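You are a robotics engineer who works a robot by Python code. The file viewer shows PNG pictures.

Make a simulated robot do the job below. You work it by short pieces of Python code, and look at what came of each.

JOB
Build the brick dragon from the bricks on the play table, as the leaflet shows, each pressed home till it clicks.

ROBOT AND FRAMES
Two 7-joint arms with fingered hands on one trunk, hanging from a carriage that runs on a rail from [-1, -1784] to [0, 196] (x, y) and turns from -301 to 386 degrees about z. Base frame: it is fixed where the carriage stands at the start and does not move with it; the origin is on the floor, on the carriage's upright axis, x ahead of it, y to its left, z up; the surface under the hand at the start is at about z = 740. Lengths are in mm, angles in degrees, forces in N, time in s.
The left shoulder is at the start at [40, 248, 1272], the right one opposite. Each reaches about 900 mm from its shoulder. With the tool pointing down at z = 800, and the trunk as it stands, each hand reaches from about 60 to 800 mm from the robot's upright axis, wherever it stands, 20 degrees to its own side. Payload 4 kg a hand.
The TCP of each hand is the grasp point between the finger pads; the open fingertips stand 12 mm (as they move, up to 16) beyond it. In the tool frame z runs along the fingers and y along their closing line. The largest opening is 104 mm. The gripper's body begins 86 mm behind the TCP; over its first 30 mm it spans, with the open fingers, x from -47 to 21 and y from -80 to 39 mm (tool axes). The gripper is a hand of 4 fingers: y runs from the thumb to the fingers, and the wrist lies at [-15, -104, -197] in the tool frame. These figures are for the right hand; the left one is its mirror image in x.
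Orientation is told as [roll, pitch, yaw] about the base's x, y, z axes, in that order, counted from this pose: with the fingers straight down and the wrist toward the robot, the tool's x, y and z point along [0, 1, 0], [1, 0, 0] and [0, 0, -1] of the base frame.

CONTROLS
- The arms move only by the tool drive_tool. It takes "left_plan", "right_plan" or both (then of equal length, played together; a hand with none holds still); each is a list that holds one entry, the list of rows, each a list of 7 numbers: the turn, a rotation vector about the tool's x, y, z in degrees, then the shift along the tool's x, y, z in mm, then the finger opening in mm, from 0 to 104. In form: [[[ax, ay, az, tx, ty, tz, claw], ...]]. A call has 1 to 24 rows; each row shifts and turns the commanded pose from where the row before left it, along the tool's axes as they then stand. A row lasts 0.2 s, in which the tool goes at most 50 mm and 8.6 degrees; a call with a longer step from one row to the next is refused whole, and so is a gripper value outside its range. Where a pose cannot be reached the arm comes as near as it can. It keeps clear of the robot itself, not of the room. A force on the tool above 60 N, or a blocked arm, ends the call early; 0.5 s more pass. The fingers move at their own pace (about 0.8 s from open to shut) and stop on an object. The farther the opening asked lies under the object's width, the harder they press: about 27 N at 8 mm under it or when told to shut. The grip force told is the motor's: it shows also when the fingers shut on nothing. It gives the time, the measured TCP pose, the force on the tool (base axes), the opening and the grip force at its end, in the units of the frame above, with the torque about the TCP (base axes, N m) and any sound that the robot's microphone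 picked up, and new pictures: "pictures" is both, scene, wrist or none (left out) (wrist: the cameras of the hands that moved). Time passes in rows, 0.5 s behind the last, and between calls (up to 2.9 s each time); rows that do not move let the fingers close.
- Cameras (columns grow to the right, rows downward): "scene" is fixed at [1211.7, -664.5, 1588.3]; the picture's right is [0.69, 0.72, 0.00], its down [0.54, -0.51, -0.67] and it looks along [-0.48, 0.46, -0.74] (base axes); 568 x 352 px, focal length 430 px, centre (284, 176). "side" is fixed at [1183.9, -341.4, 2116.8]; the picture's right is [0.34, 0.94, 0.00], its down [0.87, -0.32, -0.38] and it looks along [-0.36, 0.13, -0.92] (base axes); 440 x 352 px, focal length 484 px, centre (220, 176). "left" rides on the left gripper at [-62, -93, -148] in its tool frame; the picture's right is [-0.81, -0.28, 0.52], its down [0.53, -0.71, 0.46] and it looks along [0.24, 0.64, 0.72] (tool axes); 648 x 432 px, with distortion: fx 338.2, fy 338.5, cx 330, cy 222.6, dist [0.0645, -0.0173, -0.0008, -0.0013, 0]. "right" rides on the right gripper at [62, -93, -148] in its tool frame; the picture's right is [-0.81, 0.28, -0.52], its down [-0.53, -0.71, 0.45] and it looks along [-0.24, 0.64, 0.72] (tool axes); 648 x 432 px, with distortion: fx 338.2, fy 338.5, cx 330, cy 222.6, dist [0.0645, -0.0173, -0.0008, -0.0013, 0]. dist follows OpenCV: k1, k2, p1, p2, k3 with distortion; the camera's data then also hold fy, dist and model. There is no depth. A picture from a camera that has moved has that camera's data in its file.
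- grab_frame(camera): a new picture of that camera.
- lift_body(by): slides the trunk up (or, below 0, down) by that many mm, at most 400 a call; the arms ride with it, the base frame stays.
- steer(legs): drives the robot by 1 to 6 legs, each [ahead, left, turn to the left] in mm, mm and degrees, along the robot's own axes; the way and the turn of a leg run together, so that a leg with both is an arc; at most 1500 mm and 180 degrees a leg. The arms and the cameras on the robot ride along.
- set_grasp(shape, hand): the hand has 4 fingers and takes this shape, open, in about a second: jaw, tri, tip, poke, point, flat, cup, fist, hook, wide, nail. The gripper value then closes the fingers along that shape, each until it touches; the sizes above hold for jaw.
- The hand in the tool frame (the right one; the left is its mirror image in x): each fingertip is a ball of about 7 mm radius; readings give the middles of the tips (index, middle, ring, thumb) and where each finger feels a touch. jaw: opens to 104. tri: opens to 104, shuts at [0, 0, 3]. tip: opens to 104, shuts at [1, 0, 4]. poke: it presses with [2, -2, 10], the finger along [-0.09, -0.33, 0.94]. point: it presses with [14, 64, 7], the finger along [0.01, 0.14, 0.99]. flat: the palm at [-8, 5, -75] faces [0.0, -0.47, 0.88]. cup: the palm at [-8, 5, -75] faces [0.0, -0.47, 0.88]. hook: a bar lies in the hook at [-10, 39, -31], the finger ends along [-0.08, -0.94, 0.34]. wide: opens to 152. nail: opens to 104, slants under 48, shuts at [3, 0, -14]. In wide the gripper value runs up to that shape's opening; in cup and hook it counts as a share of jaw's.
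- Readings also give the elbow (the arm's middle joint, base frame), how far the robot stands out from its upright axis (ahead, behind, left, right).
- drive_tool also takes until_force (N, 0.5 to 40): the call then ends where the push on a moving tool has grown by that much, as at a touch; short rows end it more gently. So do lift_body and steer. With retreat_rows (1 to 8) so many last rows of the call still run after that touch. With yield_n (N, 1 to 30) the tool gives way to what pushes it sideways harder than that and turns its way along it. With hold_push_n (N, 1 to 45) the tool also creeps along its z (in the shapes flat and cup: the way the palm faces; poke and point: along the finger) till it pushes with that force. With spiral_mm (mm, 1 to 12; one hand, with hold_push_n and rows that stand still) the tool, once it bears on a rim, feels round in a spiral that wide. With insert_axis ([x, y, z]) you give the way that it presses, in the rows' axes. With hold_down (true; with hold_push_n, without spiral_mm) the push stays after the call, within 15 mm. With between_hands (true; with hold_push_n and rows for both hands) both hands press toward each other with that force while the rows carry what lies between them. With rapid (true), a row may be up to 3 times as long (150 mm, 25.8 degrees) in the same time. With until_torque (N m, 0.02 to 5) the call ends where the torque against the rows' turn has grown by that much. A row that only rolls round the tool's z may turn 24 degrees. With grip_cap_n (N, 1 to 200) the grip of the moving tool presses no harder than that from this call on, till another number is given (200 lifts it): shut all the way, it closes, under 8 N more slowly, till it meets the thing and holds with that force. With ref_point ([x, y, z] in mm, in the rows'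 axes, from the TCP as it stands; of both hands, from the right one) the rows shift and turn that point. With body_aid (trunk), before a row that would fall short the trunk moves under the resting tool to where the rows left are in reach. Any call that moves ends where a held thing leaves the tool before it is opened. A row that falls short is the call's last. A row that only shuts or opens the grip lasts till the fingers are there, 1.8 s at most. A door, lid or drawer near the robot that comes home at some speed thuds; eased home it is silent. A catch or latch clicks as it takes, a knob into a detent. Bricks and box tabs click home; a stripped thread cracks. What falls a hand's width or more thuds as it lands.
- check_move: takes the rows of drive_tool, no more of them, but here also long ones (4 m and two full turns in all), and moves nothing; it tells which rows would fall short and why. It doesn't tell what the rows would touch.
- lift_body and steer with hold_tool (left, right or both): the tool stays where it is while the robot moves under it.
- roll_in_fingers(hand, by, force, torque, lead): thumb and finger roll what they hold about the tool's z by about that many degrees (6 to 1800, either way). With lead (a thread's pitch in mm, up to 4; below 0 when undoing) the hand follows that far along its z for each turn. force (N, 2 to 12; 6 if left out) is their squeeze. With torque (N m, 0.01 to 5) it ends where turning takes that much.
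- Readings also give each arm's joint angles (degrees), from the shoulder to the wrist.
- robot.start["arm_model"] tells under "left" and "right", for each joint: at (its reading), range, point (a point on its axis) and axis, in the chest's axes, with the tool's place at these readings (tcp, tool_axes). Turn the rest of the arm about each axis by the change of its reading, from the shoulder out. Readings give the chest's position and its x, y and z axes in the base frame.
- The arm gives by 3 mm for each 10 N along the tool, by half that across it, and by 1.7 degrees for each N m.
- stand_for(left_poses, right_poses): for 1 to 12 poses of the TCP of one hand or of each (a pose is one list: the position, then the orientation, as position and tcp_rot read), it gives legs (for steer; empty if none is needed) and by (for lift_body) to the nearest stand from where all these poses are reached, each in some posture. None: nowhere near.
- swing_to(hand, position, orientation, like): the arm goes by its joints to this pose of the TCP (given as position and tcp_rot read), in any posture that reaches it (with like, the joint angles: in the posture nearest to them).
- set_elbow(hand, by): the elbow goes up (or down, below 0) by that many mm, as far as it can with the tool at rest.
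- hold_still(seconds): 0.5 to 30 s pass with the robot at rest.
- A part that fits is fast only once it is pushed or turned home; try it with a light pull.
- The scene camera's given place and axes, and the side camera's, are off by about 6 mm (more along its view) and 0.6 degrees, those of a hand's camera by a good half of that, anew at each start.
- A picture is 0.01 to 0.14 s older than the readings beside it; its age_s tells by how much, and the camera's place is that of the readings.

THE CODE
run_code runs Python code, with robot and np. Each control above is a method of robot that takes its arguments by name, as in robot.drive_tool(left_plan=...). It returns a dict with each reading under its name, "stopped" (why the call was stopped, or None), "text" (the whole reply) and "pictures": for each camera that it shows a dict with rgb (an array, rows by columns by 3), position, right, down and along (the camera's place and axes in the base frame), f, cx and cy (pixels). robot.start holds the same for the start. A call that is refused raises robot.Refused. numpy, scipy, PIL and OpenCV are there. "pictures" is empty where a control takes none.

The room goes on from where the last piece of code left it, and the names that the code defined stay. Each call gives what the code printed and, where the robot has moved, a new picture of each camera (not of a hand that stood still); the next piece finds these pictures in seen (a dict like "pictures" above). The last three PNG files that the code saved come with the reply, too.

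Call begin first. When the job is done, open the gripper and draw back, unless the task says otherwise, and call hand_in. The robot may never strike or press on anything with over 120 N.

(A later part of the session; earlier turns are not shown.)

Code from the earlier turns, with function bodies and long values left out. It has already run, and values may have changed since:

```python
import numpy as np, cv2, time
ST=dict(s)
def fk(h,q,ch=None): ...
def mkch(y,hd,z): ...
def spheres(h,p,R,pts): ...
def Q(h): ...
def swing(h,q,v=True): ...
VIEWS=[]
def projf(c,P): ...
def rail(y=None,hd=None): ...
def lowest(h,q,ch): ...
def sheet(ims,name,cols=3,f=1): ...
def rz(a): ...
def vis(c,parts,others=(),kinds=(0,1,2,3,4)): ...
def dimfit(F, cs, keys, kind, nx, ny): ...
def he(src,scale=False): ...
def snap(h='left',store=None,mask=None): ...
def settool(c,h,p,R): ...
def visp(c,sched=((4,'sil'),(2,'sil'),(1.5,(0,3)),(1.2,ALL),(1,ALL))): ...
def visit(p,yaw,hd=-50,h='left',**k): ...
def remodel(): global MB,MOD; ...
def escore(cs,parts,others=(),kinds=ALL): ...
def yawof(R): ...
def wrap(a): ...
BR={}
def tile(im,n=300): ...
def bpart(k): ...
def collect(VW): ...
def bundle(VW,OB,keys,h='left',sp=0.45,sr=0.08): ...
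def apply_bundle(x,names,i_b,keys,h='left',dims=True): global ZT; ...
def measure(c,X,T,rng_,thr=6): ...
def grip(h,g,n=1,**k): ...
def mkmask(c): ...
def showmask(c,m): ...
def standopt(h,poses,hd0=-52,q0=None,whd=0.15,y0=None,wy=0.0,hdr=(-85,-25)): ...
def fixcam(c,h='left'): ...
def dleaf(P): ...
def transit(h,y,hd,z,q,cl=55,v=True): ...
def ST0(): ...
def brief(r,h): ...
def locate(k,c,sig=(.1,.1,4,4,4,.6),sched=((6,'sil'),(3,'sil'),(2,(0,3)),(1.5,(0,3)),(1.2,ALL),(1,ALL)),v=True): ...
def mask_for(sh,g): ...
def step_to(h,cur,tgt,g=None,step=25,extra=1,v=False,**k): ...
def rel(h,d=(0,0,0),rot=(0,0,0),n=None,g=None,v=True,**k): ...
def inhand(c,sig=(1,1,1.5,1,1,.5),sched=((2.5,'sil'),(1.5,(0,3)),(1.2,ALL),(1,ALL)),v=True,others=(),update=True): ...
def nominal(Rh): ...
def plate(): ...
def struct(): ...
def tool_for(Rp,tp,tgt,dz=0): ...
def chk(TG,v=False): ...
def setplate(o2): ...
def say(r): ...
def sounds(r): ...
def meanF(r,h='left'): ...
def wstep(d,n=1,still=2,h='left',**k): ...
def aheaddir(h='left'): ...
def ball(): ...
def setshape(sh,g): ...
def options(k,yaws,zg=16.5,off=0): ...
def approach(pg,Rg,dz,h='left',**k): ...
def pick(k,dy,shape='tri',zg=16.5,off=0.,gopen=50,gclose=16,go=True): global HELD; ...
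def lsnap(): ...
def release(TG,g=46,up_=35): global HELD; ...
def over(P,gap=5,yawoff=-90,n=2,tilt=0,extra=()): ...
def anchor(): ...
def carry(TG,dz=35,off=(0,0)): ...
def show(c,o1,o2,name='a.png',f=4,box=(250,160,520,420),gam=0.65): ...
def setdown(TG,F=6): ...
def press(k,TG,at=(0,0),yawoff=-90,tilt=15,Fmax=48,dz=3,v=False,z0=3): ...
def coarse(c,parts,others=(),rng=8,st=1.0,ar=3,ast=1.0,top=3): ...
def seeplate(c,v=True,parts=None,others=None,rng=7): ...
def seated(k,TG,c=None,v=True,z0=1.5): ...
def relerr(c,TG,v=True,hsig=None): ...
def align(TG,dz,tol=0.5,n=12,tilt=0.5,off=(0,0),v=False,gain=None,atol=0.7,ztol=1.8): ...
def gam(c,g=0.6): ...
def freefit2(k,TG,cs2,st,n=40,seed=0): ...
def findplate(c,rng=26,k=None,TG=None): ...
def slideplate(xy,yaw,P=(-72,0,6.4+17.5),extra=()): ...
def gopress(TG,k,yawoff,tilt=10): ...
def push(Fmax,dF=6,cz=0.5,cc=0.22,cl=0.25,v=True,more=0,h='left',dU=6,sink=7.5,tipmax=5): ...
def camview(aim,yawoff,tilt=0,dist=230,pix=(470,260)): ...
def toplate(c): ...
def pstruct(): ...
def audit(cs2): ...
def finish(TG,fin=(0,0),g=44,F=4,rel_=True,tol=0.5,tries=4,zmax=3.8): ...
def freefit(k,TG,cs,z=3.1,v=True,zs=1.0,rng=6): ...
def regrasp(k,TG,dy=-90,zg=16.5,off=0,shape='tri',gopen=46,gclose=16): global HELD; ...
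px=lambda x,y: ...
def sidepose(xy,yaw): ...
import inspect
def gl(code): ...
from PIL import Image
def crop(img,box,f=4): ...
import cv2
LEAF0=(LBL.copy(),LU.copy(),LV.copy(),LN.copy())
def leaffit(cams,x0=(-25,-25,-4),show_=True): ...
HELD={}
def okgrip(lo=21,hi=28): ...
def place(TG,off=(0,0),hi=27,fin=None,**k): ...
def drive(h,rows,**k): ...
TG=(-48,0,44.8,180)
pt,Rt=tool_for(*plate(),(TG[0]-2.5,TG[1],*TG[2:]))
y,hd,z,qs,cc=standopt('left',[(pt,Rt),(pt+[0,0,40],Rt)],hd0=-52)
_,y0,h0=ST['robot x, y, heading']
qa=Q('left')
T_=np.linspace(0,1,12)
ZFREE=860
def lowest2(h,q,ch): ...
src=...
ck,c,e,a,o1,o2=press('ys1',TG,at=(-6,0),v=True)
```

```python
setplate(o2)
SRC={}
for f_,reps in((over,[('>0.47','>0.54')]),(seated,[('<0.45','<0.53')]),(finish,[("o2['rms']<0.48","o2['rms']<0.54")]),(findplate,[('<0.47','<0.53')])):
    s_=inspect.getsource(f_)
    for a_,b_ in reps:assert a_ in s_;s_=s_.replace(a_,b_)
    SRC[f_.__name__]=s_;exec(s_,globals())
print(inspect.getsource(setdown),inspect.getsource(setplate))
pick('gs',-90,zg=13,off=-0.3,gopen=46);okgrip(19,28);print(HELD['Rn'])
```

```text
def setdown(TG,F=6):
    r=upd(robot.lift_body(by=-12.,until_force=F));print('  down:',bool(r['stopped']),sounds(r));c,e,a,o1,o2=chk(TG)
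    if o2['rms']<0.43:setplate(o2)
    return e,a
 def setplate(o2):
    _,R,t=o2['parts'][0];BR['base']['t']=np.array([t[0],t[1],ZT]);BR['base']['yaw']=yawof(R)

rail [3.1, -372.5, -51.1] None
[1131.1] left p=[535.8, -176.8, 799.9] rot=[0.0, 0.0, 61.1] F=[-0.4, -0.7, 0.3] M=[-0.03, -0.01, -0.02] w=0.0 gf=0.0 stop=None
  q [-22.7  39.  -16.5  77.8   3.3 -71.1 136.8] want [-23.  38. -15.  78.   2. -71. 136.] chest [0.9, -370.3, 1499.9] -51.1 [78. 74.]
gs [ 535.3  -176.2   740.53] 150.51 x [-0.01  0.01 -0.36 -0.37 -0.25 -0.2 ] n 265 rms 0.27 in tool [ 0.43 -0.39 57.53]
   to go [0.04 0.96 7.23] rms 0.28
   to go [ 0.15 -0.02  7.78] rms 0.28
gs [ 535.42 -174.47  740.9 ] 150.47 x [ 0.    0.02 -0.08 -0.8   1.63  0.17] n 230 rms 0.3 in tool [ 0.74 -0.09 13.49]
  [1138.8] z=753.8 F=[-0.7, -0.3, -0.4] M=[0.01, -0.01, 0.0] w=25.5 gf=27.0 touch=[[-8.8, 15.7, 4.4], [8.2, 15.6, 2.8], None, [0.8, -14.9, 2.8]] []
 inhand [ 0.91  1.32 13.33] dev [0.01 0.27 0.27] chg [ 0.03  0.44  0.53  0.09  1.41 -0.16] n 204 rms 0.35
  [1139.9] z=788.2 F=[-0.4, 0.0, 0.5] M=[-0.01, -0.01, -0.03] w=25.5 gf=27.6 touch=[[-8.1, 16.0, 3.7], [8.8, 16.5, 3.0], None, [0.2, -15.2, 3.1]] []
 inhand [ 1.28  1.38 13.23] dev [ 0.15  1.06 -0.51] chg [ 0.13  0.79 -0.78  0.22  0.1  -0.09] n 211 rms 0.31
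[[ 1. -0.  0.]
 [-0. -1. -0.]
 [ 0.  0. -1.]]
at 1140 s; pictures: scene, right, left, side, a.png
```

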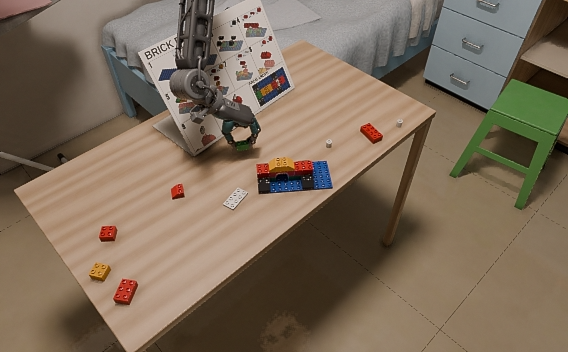

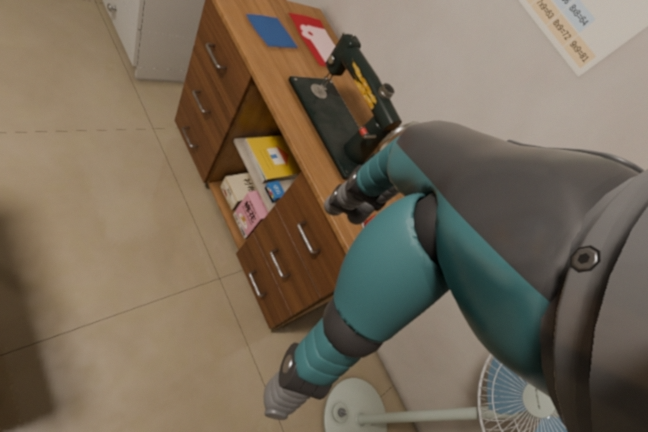

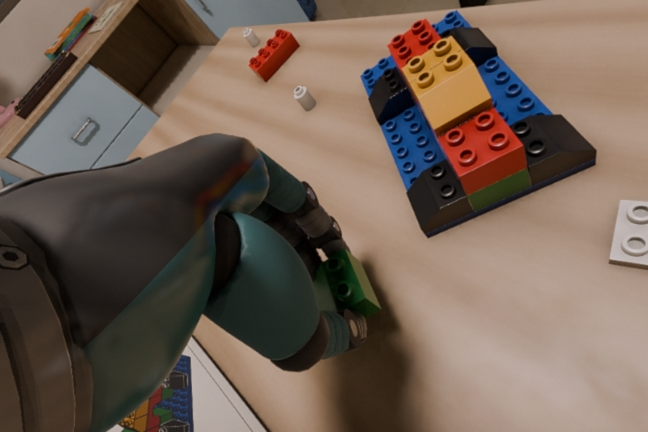

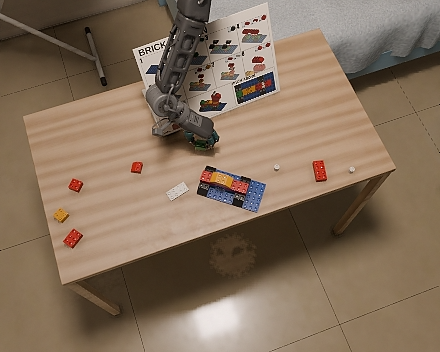

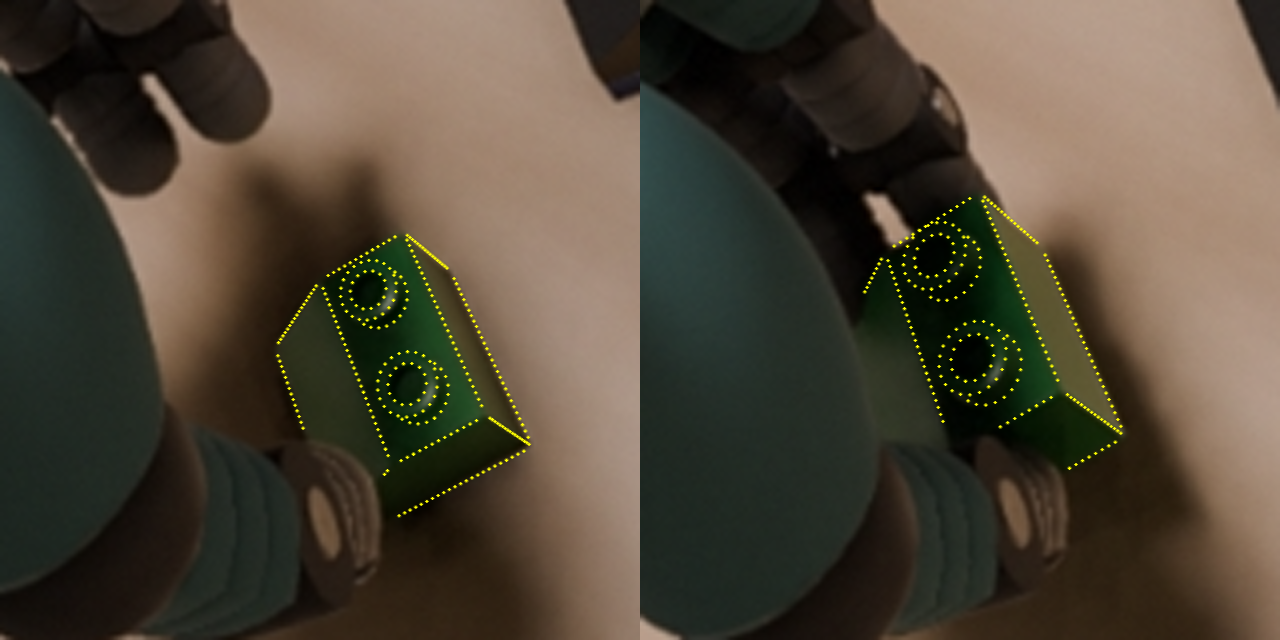

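```python
def rect0(c,u0,u1,v0,v1,sc_=4):
    L0,U0,V0,N0=LEAF0
    us=np.arange(u0,u1,1/sc_);vs=np.arange(v1,v0,-1/sc_);U_,V_=np.meshgrid(us,vs)
    P=L0+U_[...,None]*U0+V_[...,None]*V0
    uv=projf(c,P.reshape(-1,3)).reshape(*U_.shape,2).astype(np.float32)
    return cv2.remap(c['rgb'],uv[...,0],uv[...,1],cv2.INTER_LANCZOS4)
ims=[rect0(c_,-10,420,-10,310,1) for c_ in VIEWS]
sheet(ims,'a.png',4)
```

```text
at 1140 s; pictures: a.png
```

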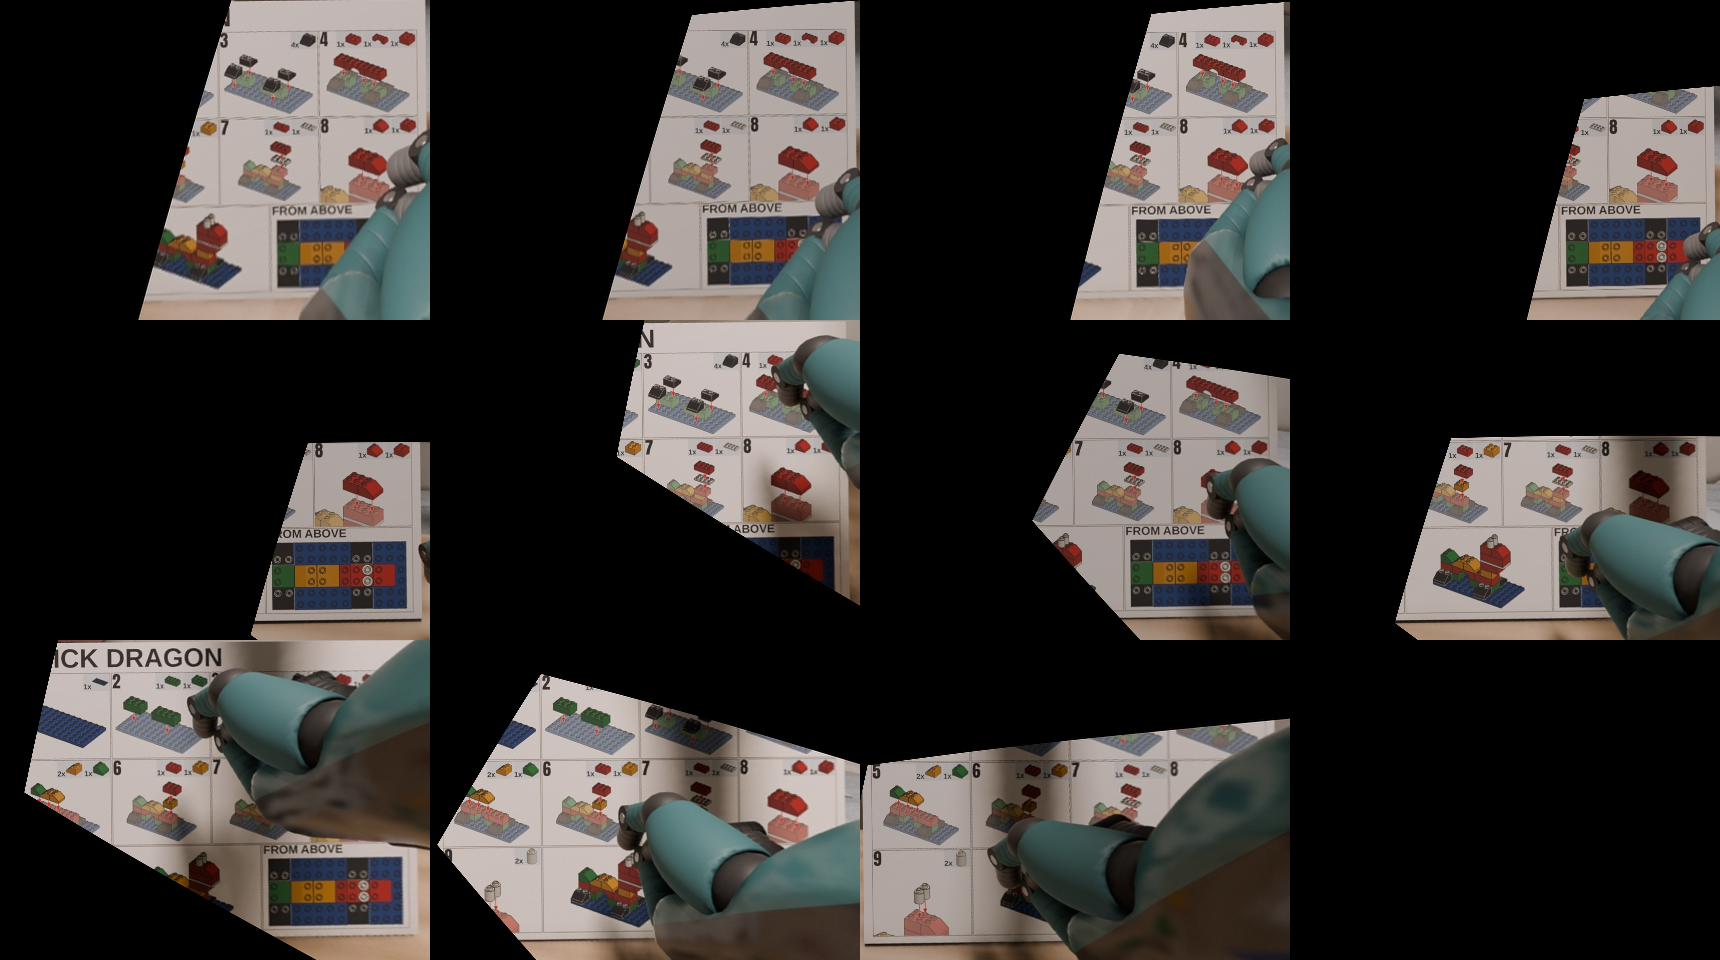

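```python
def g_(im,g=0.7):return (255*(im/255.)**g).astype(np.uint8)
Image.fromarray(np.vstack([g_(rect0(VIEWS[4],258,410,10,95,7)),g_(rect0(VIEWS[7],110,262,10,105,7))])).save('a.png')
Image.fromarray(np.vstack([np.hstack([g_(rect0(VIEWS[10],5,105,100,190,7)),g_(rect0(VIEWS[9],100,200,100,190,7))]),np.hstack([g_(rect0(VIEWS[7],200,300,100,190,7)),g_(rect0(VIEWS[4],305,405,100,190,7))])])).save('b.png')
```

```text
at 1140 s; pictures: a.png, b.png
```

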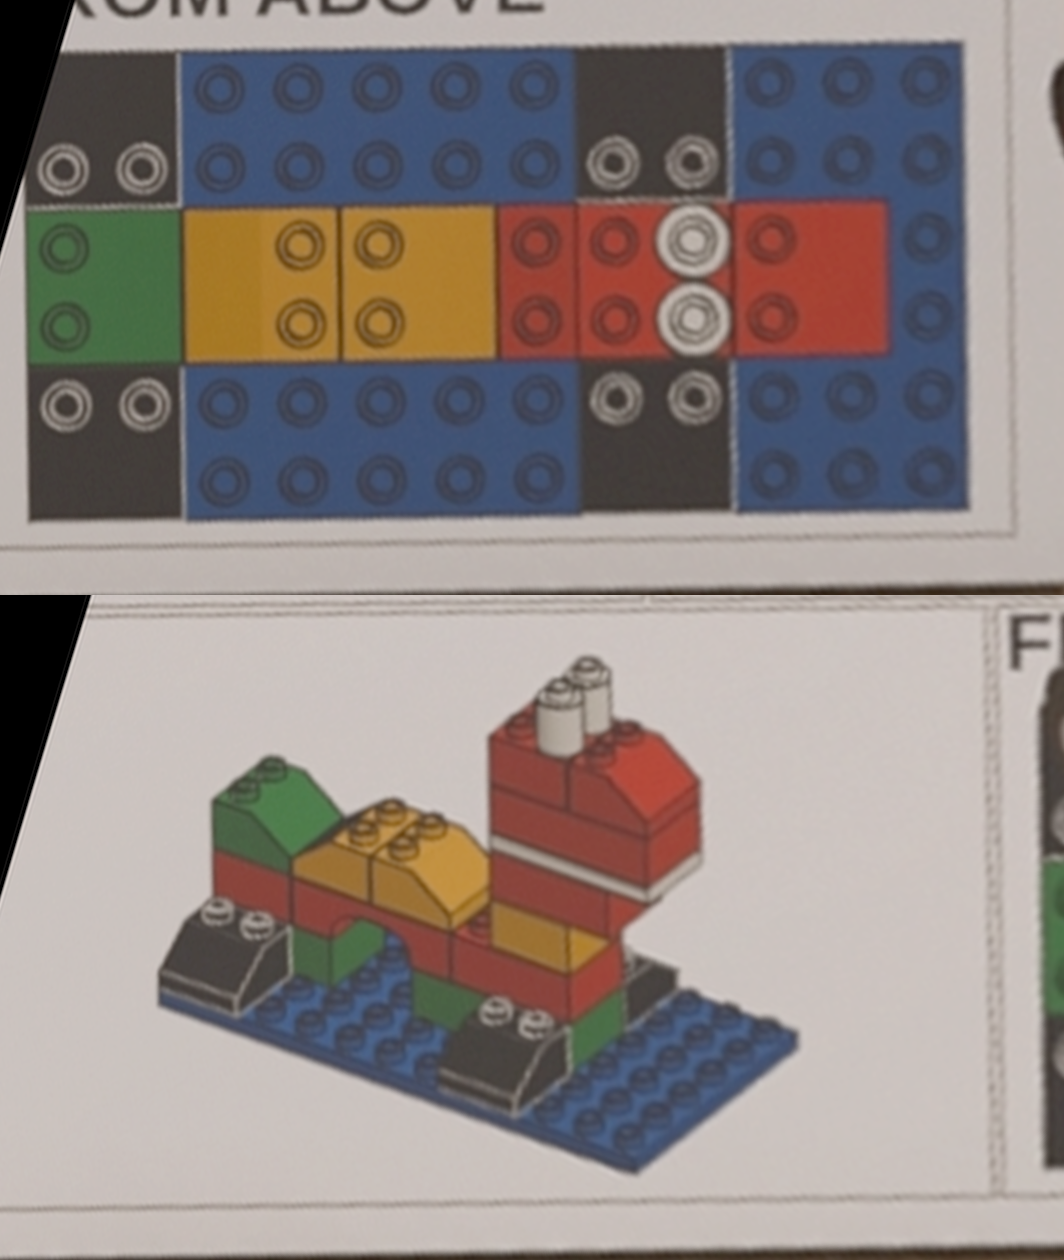

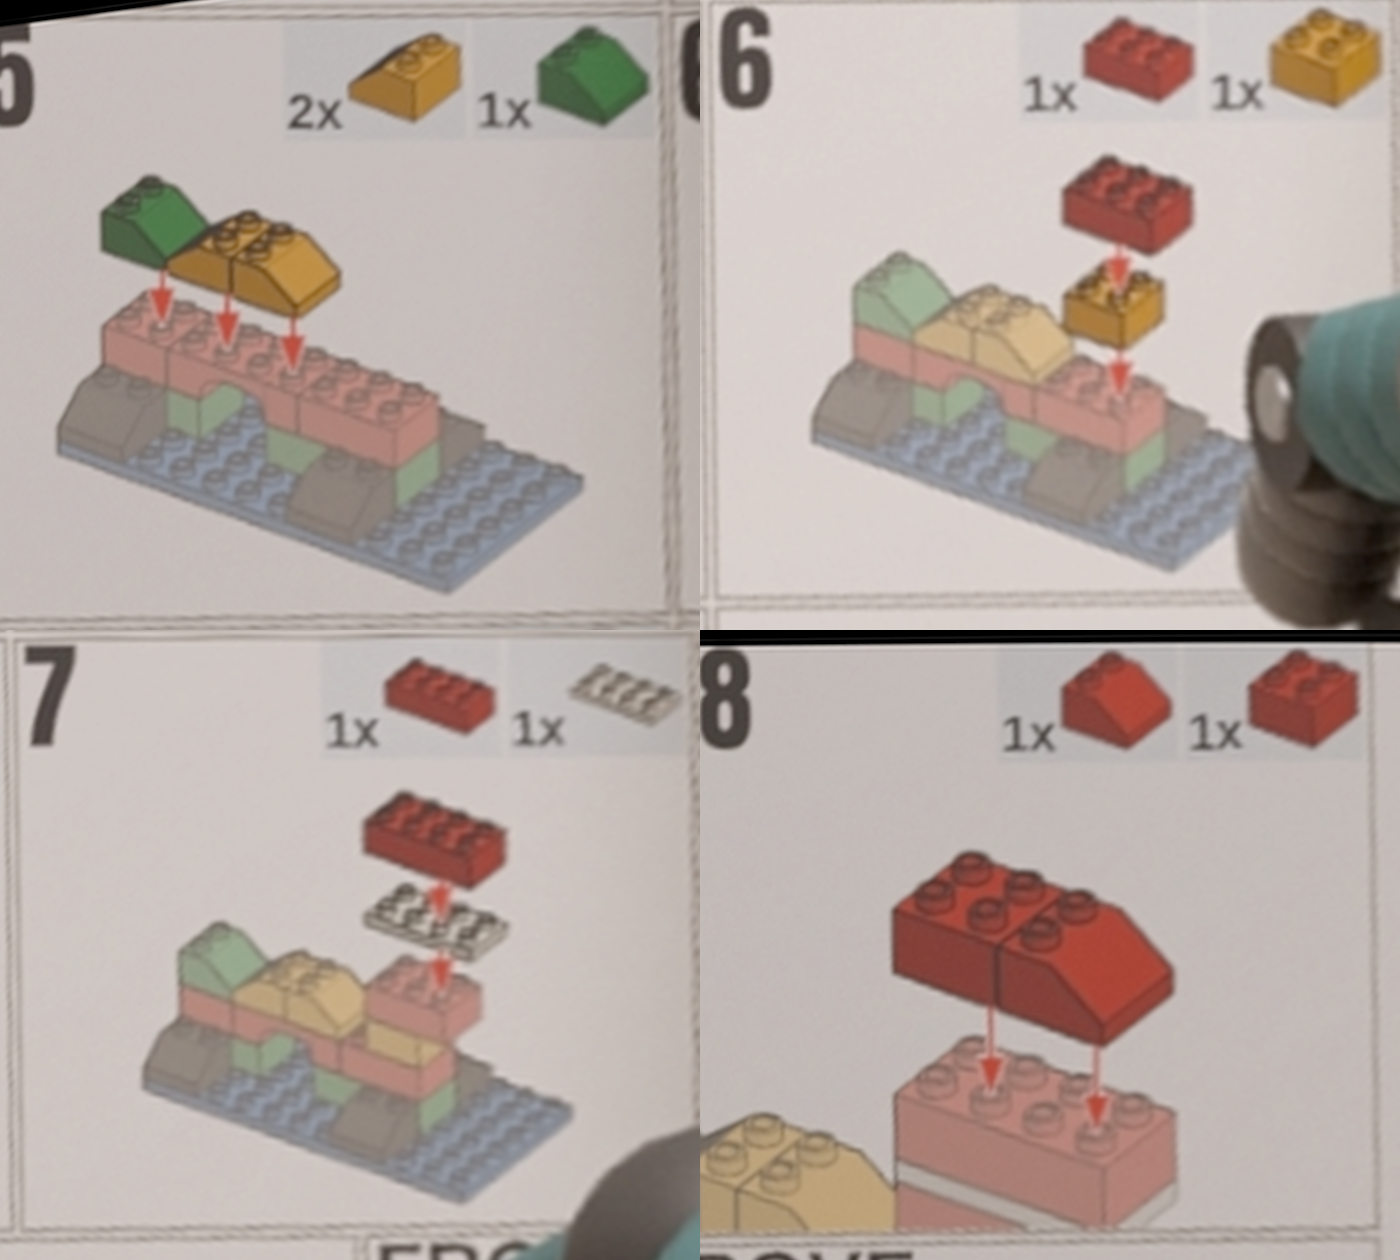

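```python
HELD['sig']=(.5,.5,2,1.2,1,.15)
TG=(-80,0,44.8,0)
place(TG,off=(-2.5,0))
```

```text
rail [-2.8, 152.8, -55.4] None
[1152.9] left p=[637.4, -197.8, 838.5] rot=[-1.2, -0.2, -38.3] F=[1.5, 0.2, 0.0] M=[0.01, -0.02, 0.03] w=24.1 gf=26.7 stop=None
  q [ 27.9  28.3 -26.1  76.4  14.9 -61.3  37.9] want [ 28.  29. -27.  76.  16. -61.  38.] chest [1.0, 153.6, 1288.7] -55.4 [108. 113.]
 plate [ 690.83 -132.98  740.11] 51.97 n 1898 rms 0.39
 inhand [ 0.69  0.66 13.23] dev [ 0.13  0.75 -1.36] chg [-0.03 -0.31 -0.85 -0.56 -0.71 -0.  ] n 221 rms 0.27
  err [-4.13  1.64 40.18] ang [-0.06  0.5   1.04] rms 0.27 0.39
  err [-1.39  0.08 25.91] ang [ 0.03  0.43 -1.21] rms 0.28 0.39
  err [-1.23  0.17 25.92] ang [ 0.03  0.39 -0.6 ] rms 0.28 0.39
  err [-3.36 -0.6  26.  ] ang [0.03 0.41 0.11] rms 0.27 0.38
  err [-2.95 -0.61  8.81] ang [0.   0.37 0.08] rms 0.3 0.37
  err [-0.82  0.38  7.71] ang [-0.01  0.32  0.03] rms 0.27 0.38
  err [-0.79  0.13  6.83] ang [-0.09  0.3  -0.01] rms 0.27 0.38
  down: True []
  now [-1.14  0.02  3.38] ang [-0.16 -0.34 -0.35] inhand [ 1.53  0.37 13.22] plate [ 692.88 -132.83  740.88] 52.02 F [0.3, 0.5, 1.5] rms 0.31 0.38
  err [-1.05  0.37  7.76] ang [-0.16 -0.2  -0.33] rms 0.26 0.38
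  err [-0.01  0.95  7.58] ang [-0.09 -0.05 -0.35] rms 0.27 0.38
  err [-0.11 -0.2   7.52] ang [-0.08 -0.08 -0.36] rms 0.29 0.38
  down: True []
  now [ 0.29 -0.52  2.38] ang [-0.11 -0.44 -0.1 ] inhand [ 1.54  0.37 13.22] plate [ 692.85 -133.37  740.5 ] 51.85 F [-0.7, 0.0, -0.4] rms 0.31 0.39
  open 44.7 []
  seated gs [0.01 0.   3.49] ang [-0.1  -0.62 -0.01] n 232 rms 0.3 0.43 plate [ 691.55 -132.55  740.06] 51.81
at 1165 s; pictures: scene, right, left, side, b.png
```

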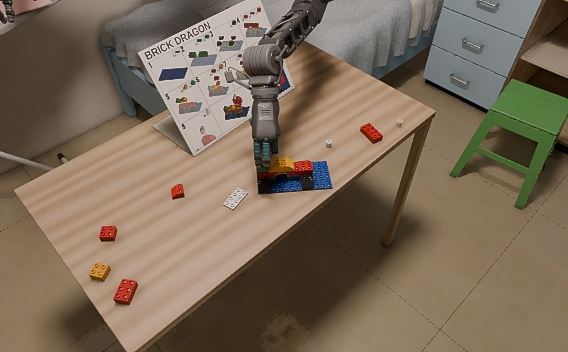

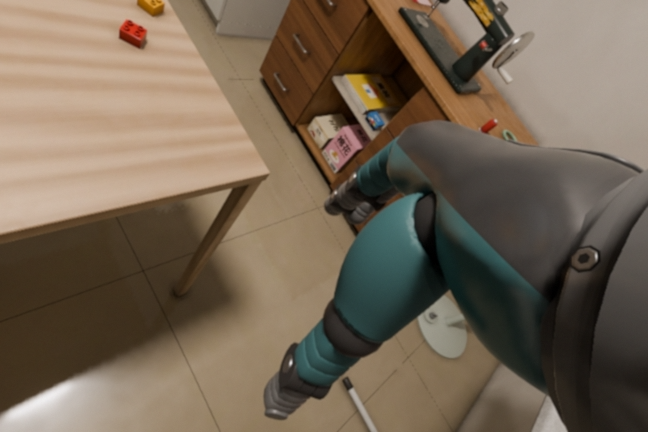

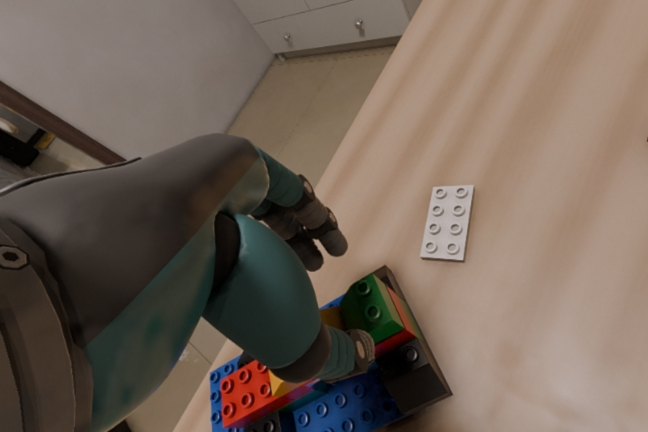

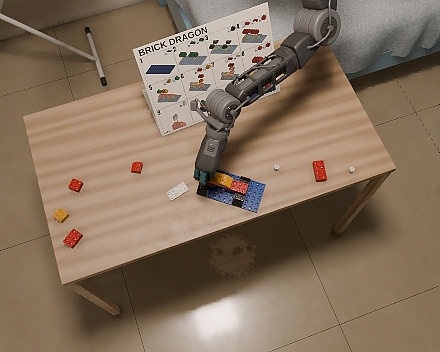

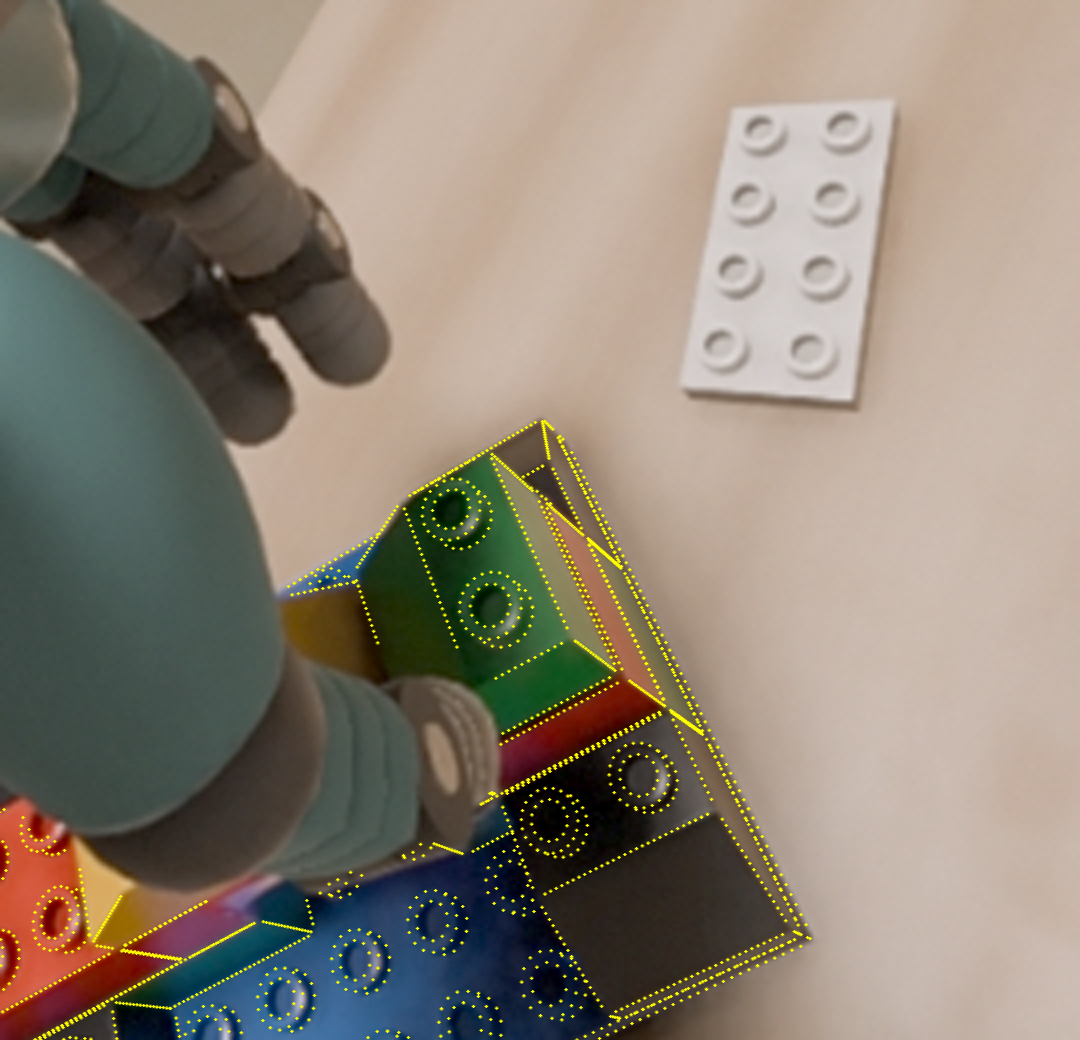

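```python
ck,c,e,a,o1,o2=press('gs',TG,at=(-5.5,0),v=True,z0=3.2);print(ck);show(c,o1,o2,'b.png')
```

```text
ball [-0.09 -0.09 11.76] rms 0.39 clear [95. 95.]
   F [-0.28 -0.08  0.99] moved [ 0.2 -0.2 -0.4] tip [-2.3, -0.5, 3.4] [] 
   F [ 0.2  -0.23  3.25] moved [-0.6 -1.  -0.7] tip [-2.3, -0.5, 3.4] [] 
   F [-1.32  0.56  8.12] moved [ 0.9 -1.6 -1.3] tip [-2.3, -0.5, 3.4] [] 
   F [-0.99  0.87 11.56] moved [ 0.8 -1.4 -1.5] tip [-2.3, -0.5, 3.4] [] 
   F [-0.94  1.06 14.65] moved [ 1.1 -1.1 -2. ] tip [-2.0, 0.9, 2.6] [] 
   F [-0.94 -0.42 16.39] moved [-0.8  1.1 -0.9] tip [-1.0, 2.6, 3.8] [] 
   F [ 0.25 -0.48 19.41] moved [-0.6  2.6 -3.1] tip [-1.6, 0.6, 2.6] ['heard: click'] 
   F [-1.56  2.75 17.52] moved [-1.6  3.1 -3.5] tip [-2.2, 2.7, 3.4] [] 
   F [-2.97  3.2  14.03] moved [-1.6  2.  -4. ] tip [-2.0, 3.0, 4.3] [] 
   F [-2.08  1.05  7.55] moved [-1.9  1.7 -4. ] tip [-0.8, 5.6, 3.7] [] 
   F [ 0.03 -0.98  3.23] moved [-1.1  1.8 -3.9] tip [-2.1, 3.7, 3.9] [] 
   F [ 0.25 -0.1  -0.25] moved [-0.8  3.  -1.8] tip [-2.5, 1.9, 3.5] [] 
  push: peak [ 0.25 -0.48 19.41] moved [-0.6  2.6 -3.1] end [-0.8  3.  -1.8] heard ['heard: click'] 
  seated gs [ 0.01  0.01 -0.28] ang [ 0.01 -0.05 -0.08] n 305 rms 0.38 0.41 plate [ 691.98 -133.83  740.18] 52.51
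True
at 1182 s; pictures: scene, right, left, side, b.png
```

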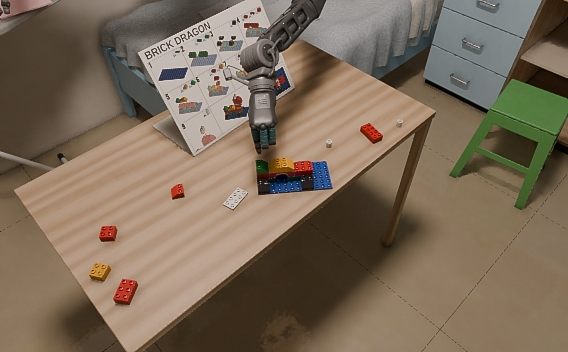

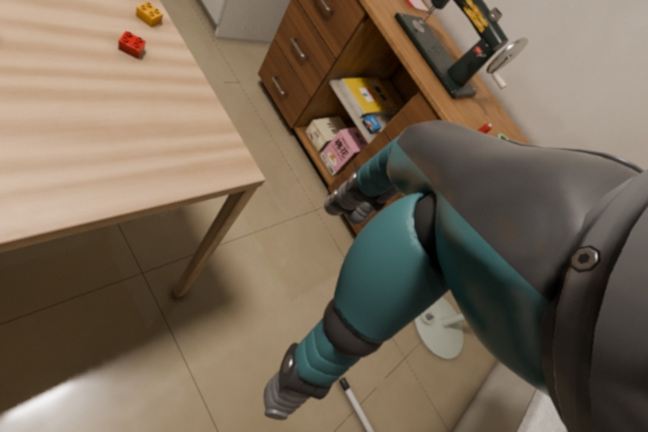

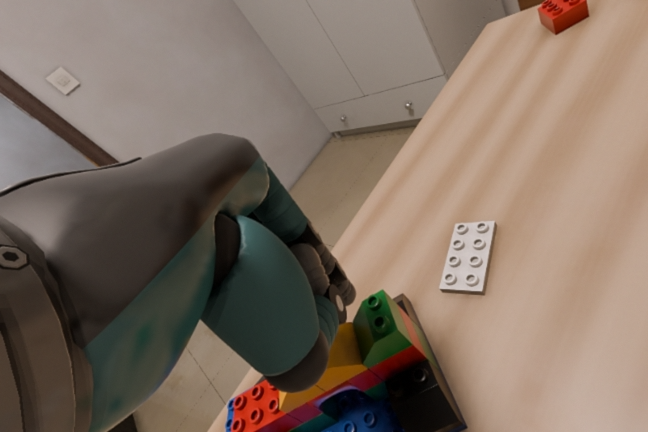

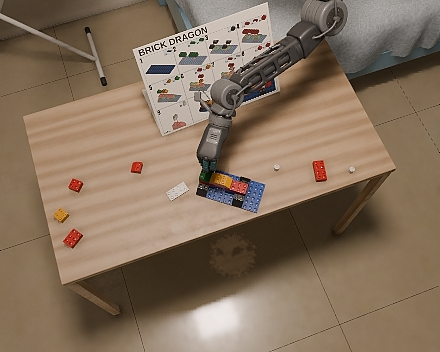

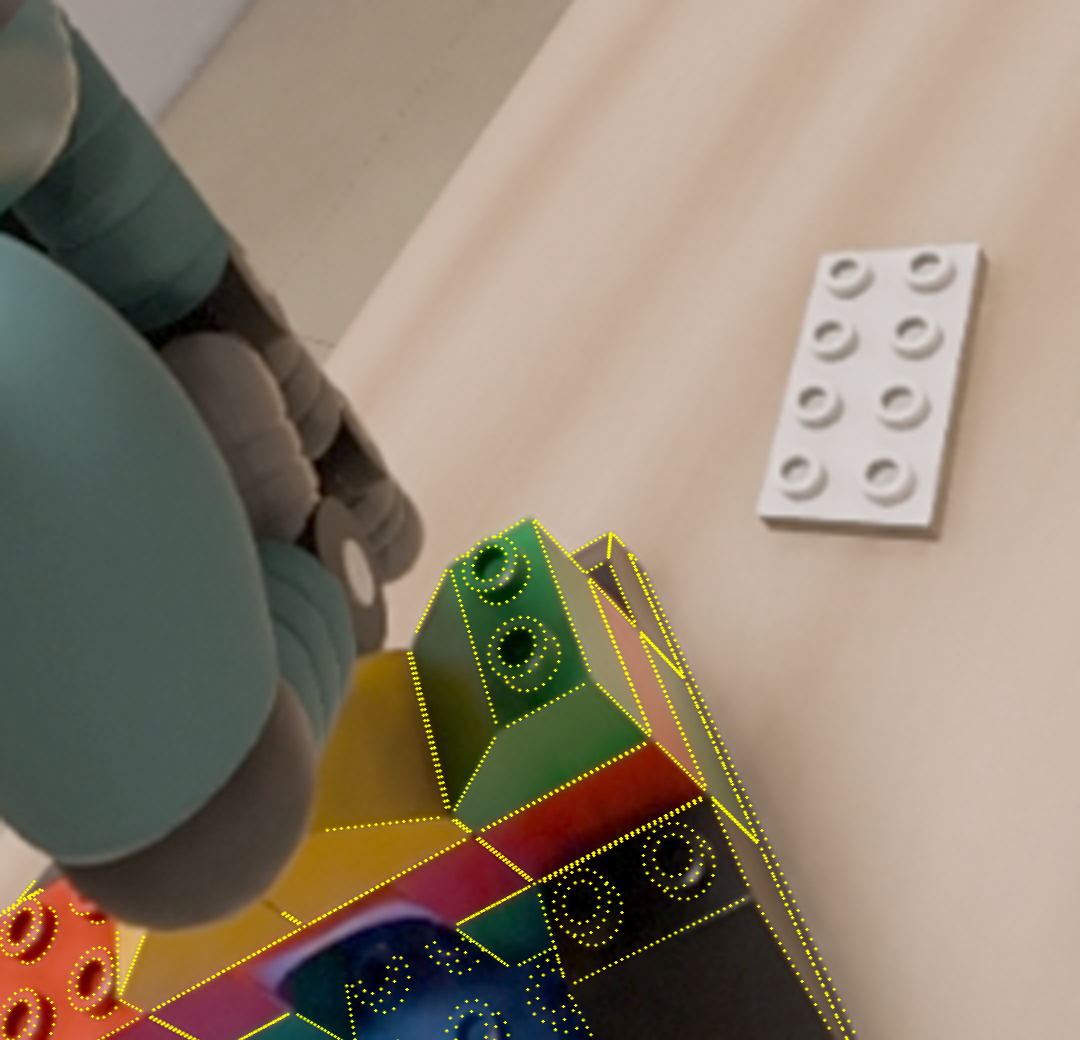

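```python
options('y22',(-90,0));options('r23a',(-90,90))
pick('y22',-90);okgrip(19,28);print(HELD['Rn'])
```

```text
y22 -90 -58 stand -280 -56 1290 [ 26.  28. -31.  68.  26. -45.  18.] 2.7 [60. 32.]
y22 0 32 stand -688 -52 1473 [ -5.  32. -23.  65.  -9. -61. 115.] 2.5 [200.  32.]
r23a -90 37 stand -654 -51 1407 [  3.  35. -18.  65.  -2. -67. 105.] 2.2 [162.  32.]
r23a 90 -143 stand -584 -61 1290 [   7.   49.    1.   50.   85.  -89. -120.] 19.8 [171.  32.]
rail [-2.1, -271.8, -55.3] None
[1188.6] left p=[600.7, -639.0, 802.3] rot=[0.2, -0.1, -57.9] F=[-0.1, -0.3, 0.4] M=[-0.01, -0.01, 0.01] w=0.2 gf=0.0 stop=None
  q [ 27.6  27.  -29.4  72.2  24.9 -51.6  17.1] want [ 28.  27. -30.  72.  25. -51.  18.] chest [-0.1, -270.8, 1290.5] -55.3 [63. 78.]
y22 [ 601.03 -636.51  740.2 ] 32.28 x [ 0.01 -0.01  0.12 -0.3   1.3  -0.54] n 292 rms 0.3 in tool [ 0.92 -0.72 61.89]
   to go [0.9  0.77 6.96] rms 0.29
   to go [-0.19 -0.16  6.66] rms 0.31
y22 [ 601.5  -637.24  740.76] 32.29 x [ 0.   -0.02 -0.01  1.19 -0.3   0.02] n 266 rms 0.25 in tool [-0.54 -0.58 17.16]
  [1196.1] z=757.6 F=[-0.3, -1.1, 0.8] M=[0.0, -0.02, 0.01] w=23.8 gf=26.7 touch=[[-8.7, 16.3, 3.6], [9.0, 17.2, 2.5], None, [-0.3, -15.4, 3.3]] []
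 inhand [-0.51  1.46 17.14] dev [0.42 0.76 0.38] chg [ 0.24  0.44  0.23 -0.08  2.1  -0.02] n 226 rms 0.32
  [1197.2] z=791.9 F=[1.2, -0.4, 0.1] M=[0.0, 0.01, 0.01] w=23.8 gf=26.8 touch=[[-8.1, 16.0, 5.3], [9.0, 17.0, 3.2], None, [-0.2, -15.1, 3.1]] []
 inhand [-0.54  1.33 17.13] dev [0.98 0.97 0.45] chg [ 0.56  0.21  0.07 -0.08  0.   -0.03] n 238 rms 0.26
[[ 1.  0. -0.]
 [ 0. -1.  0.]
 [-0. -0. -1.]]
at 1197 s; pictures: scene, right, left, side, a.png
```

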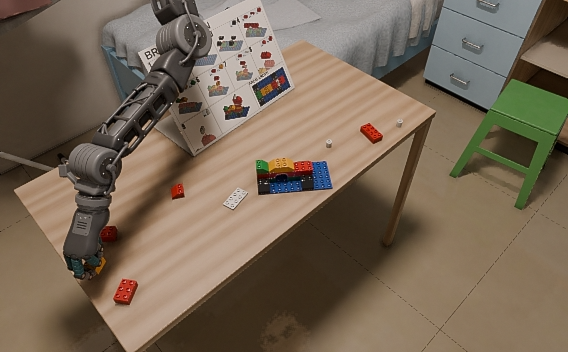

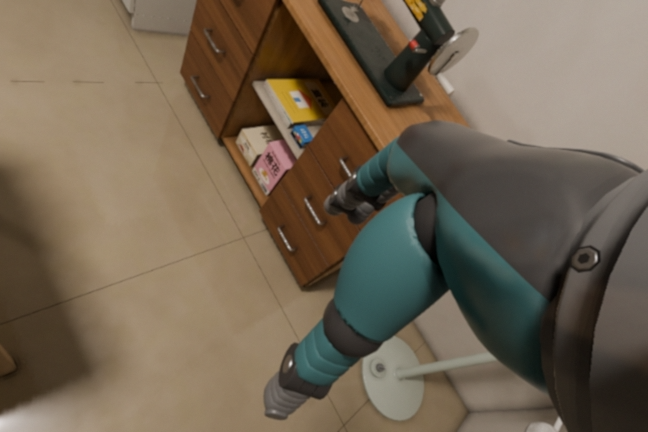

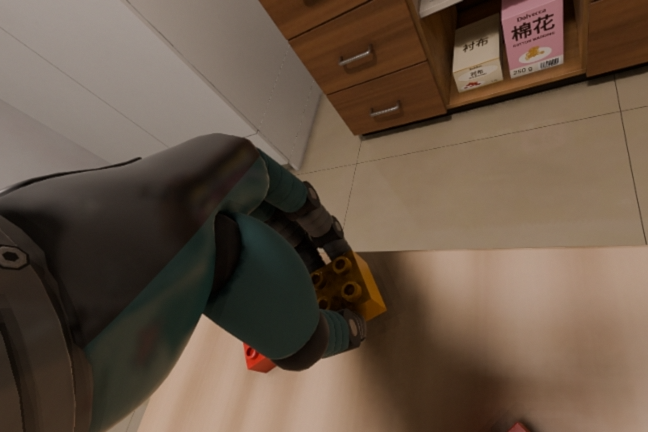

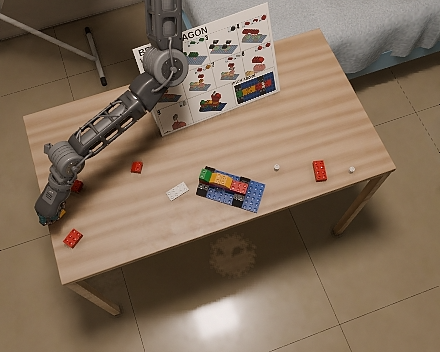

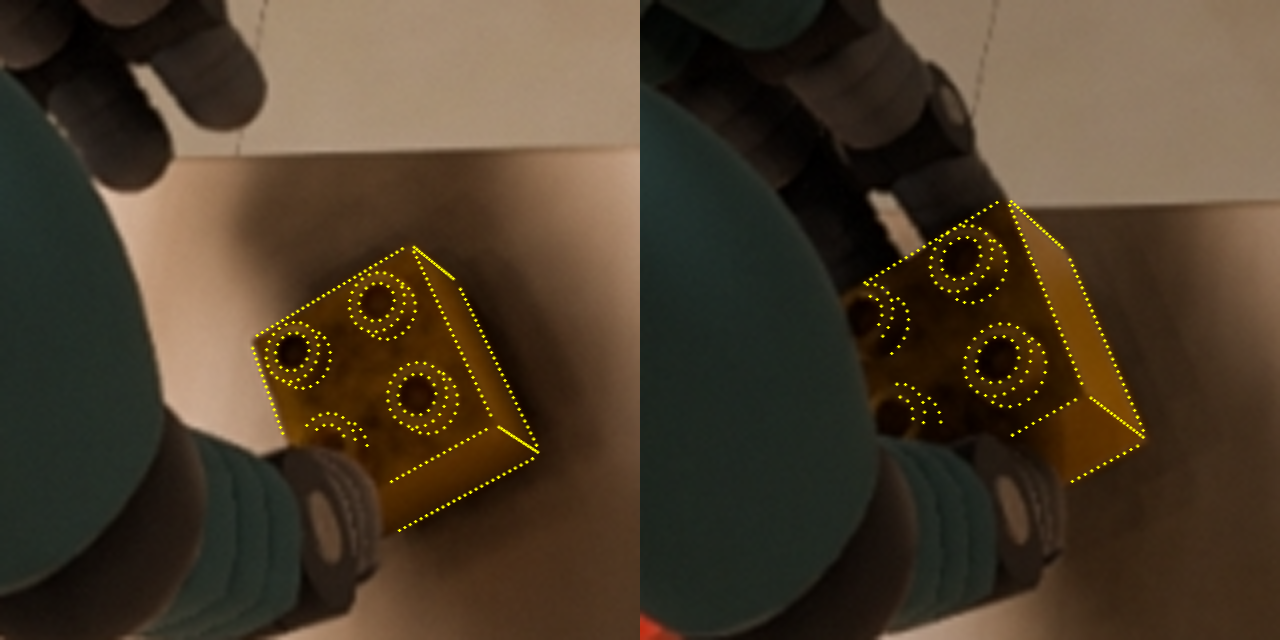

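```python
HELD['sig']=(.5,.5,2,1.2,1,.15)
TG=(32,0,44.8,0)
place(TG)
```

```text
rail [-1.5, 173.5, -56.2] None
[1204.7] left p=[709.8, -105.9, 842.9] rot=[-1.0, -0.9, -37.1] F=[0.1, -0.7, -0.4] M=[0.0, 0.01, 0.0] w=23.7 gf=27.0 stop=None
  q [ 21.7  35.6 -16.1  77.1  21.8 -57.4  29.5] want [ 22.  36. -17.  77.  22. -57.  30.] chest [0.4, 174.7, 1290.2] -56.2 [150. 118.]
 plate [ 692.27 -134.54  740.22] 52.25 n 2990 rms 0.4
 inhand [-0.15  1.18 17.12] dev [0.86 1.08 0.62] chg [-0.12  0.11  0.17  0.37 -0.18 -0.01] n 250 rms 0.29
  err [ 0.95  1.79 40.34] ang [-0.11 -0.15  0.03] rms 0.29 0.4
  err [ 0.15 -0.83 26.27] ang [-0.03 -0.15 -0.06] rms 0.28 0.4
  err [-0.17 -1.15  8.71] ang [-0.1  -0.22 -0.1 ] rms 0.3 0.41
  err [-0.26  0.25  6.04] ang [-0.08 -0.25 -0.15] rms 0.28 0.41
  down: True []
  now [ 0.55 -0.86  1.75] ang [-0.09 -0.15 -0.28] inhand [-0.04  1.14 17.12] plate [ 692.13 -134.24  741.42] 52.24 F [-0.9, -0.6, 1.6] rms 0.31 0.41
  open 45.2 []
  seated y22 [-0.   -0.01  3.13] ang [-0.11  0.2   0.06] n 330 rms 0.31 0.39 plate [ 691.29 -134.72  740.76] 52.25
at 1212 s; pictures: scene, right, left, side, b.png
```

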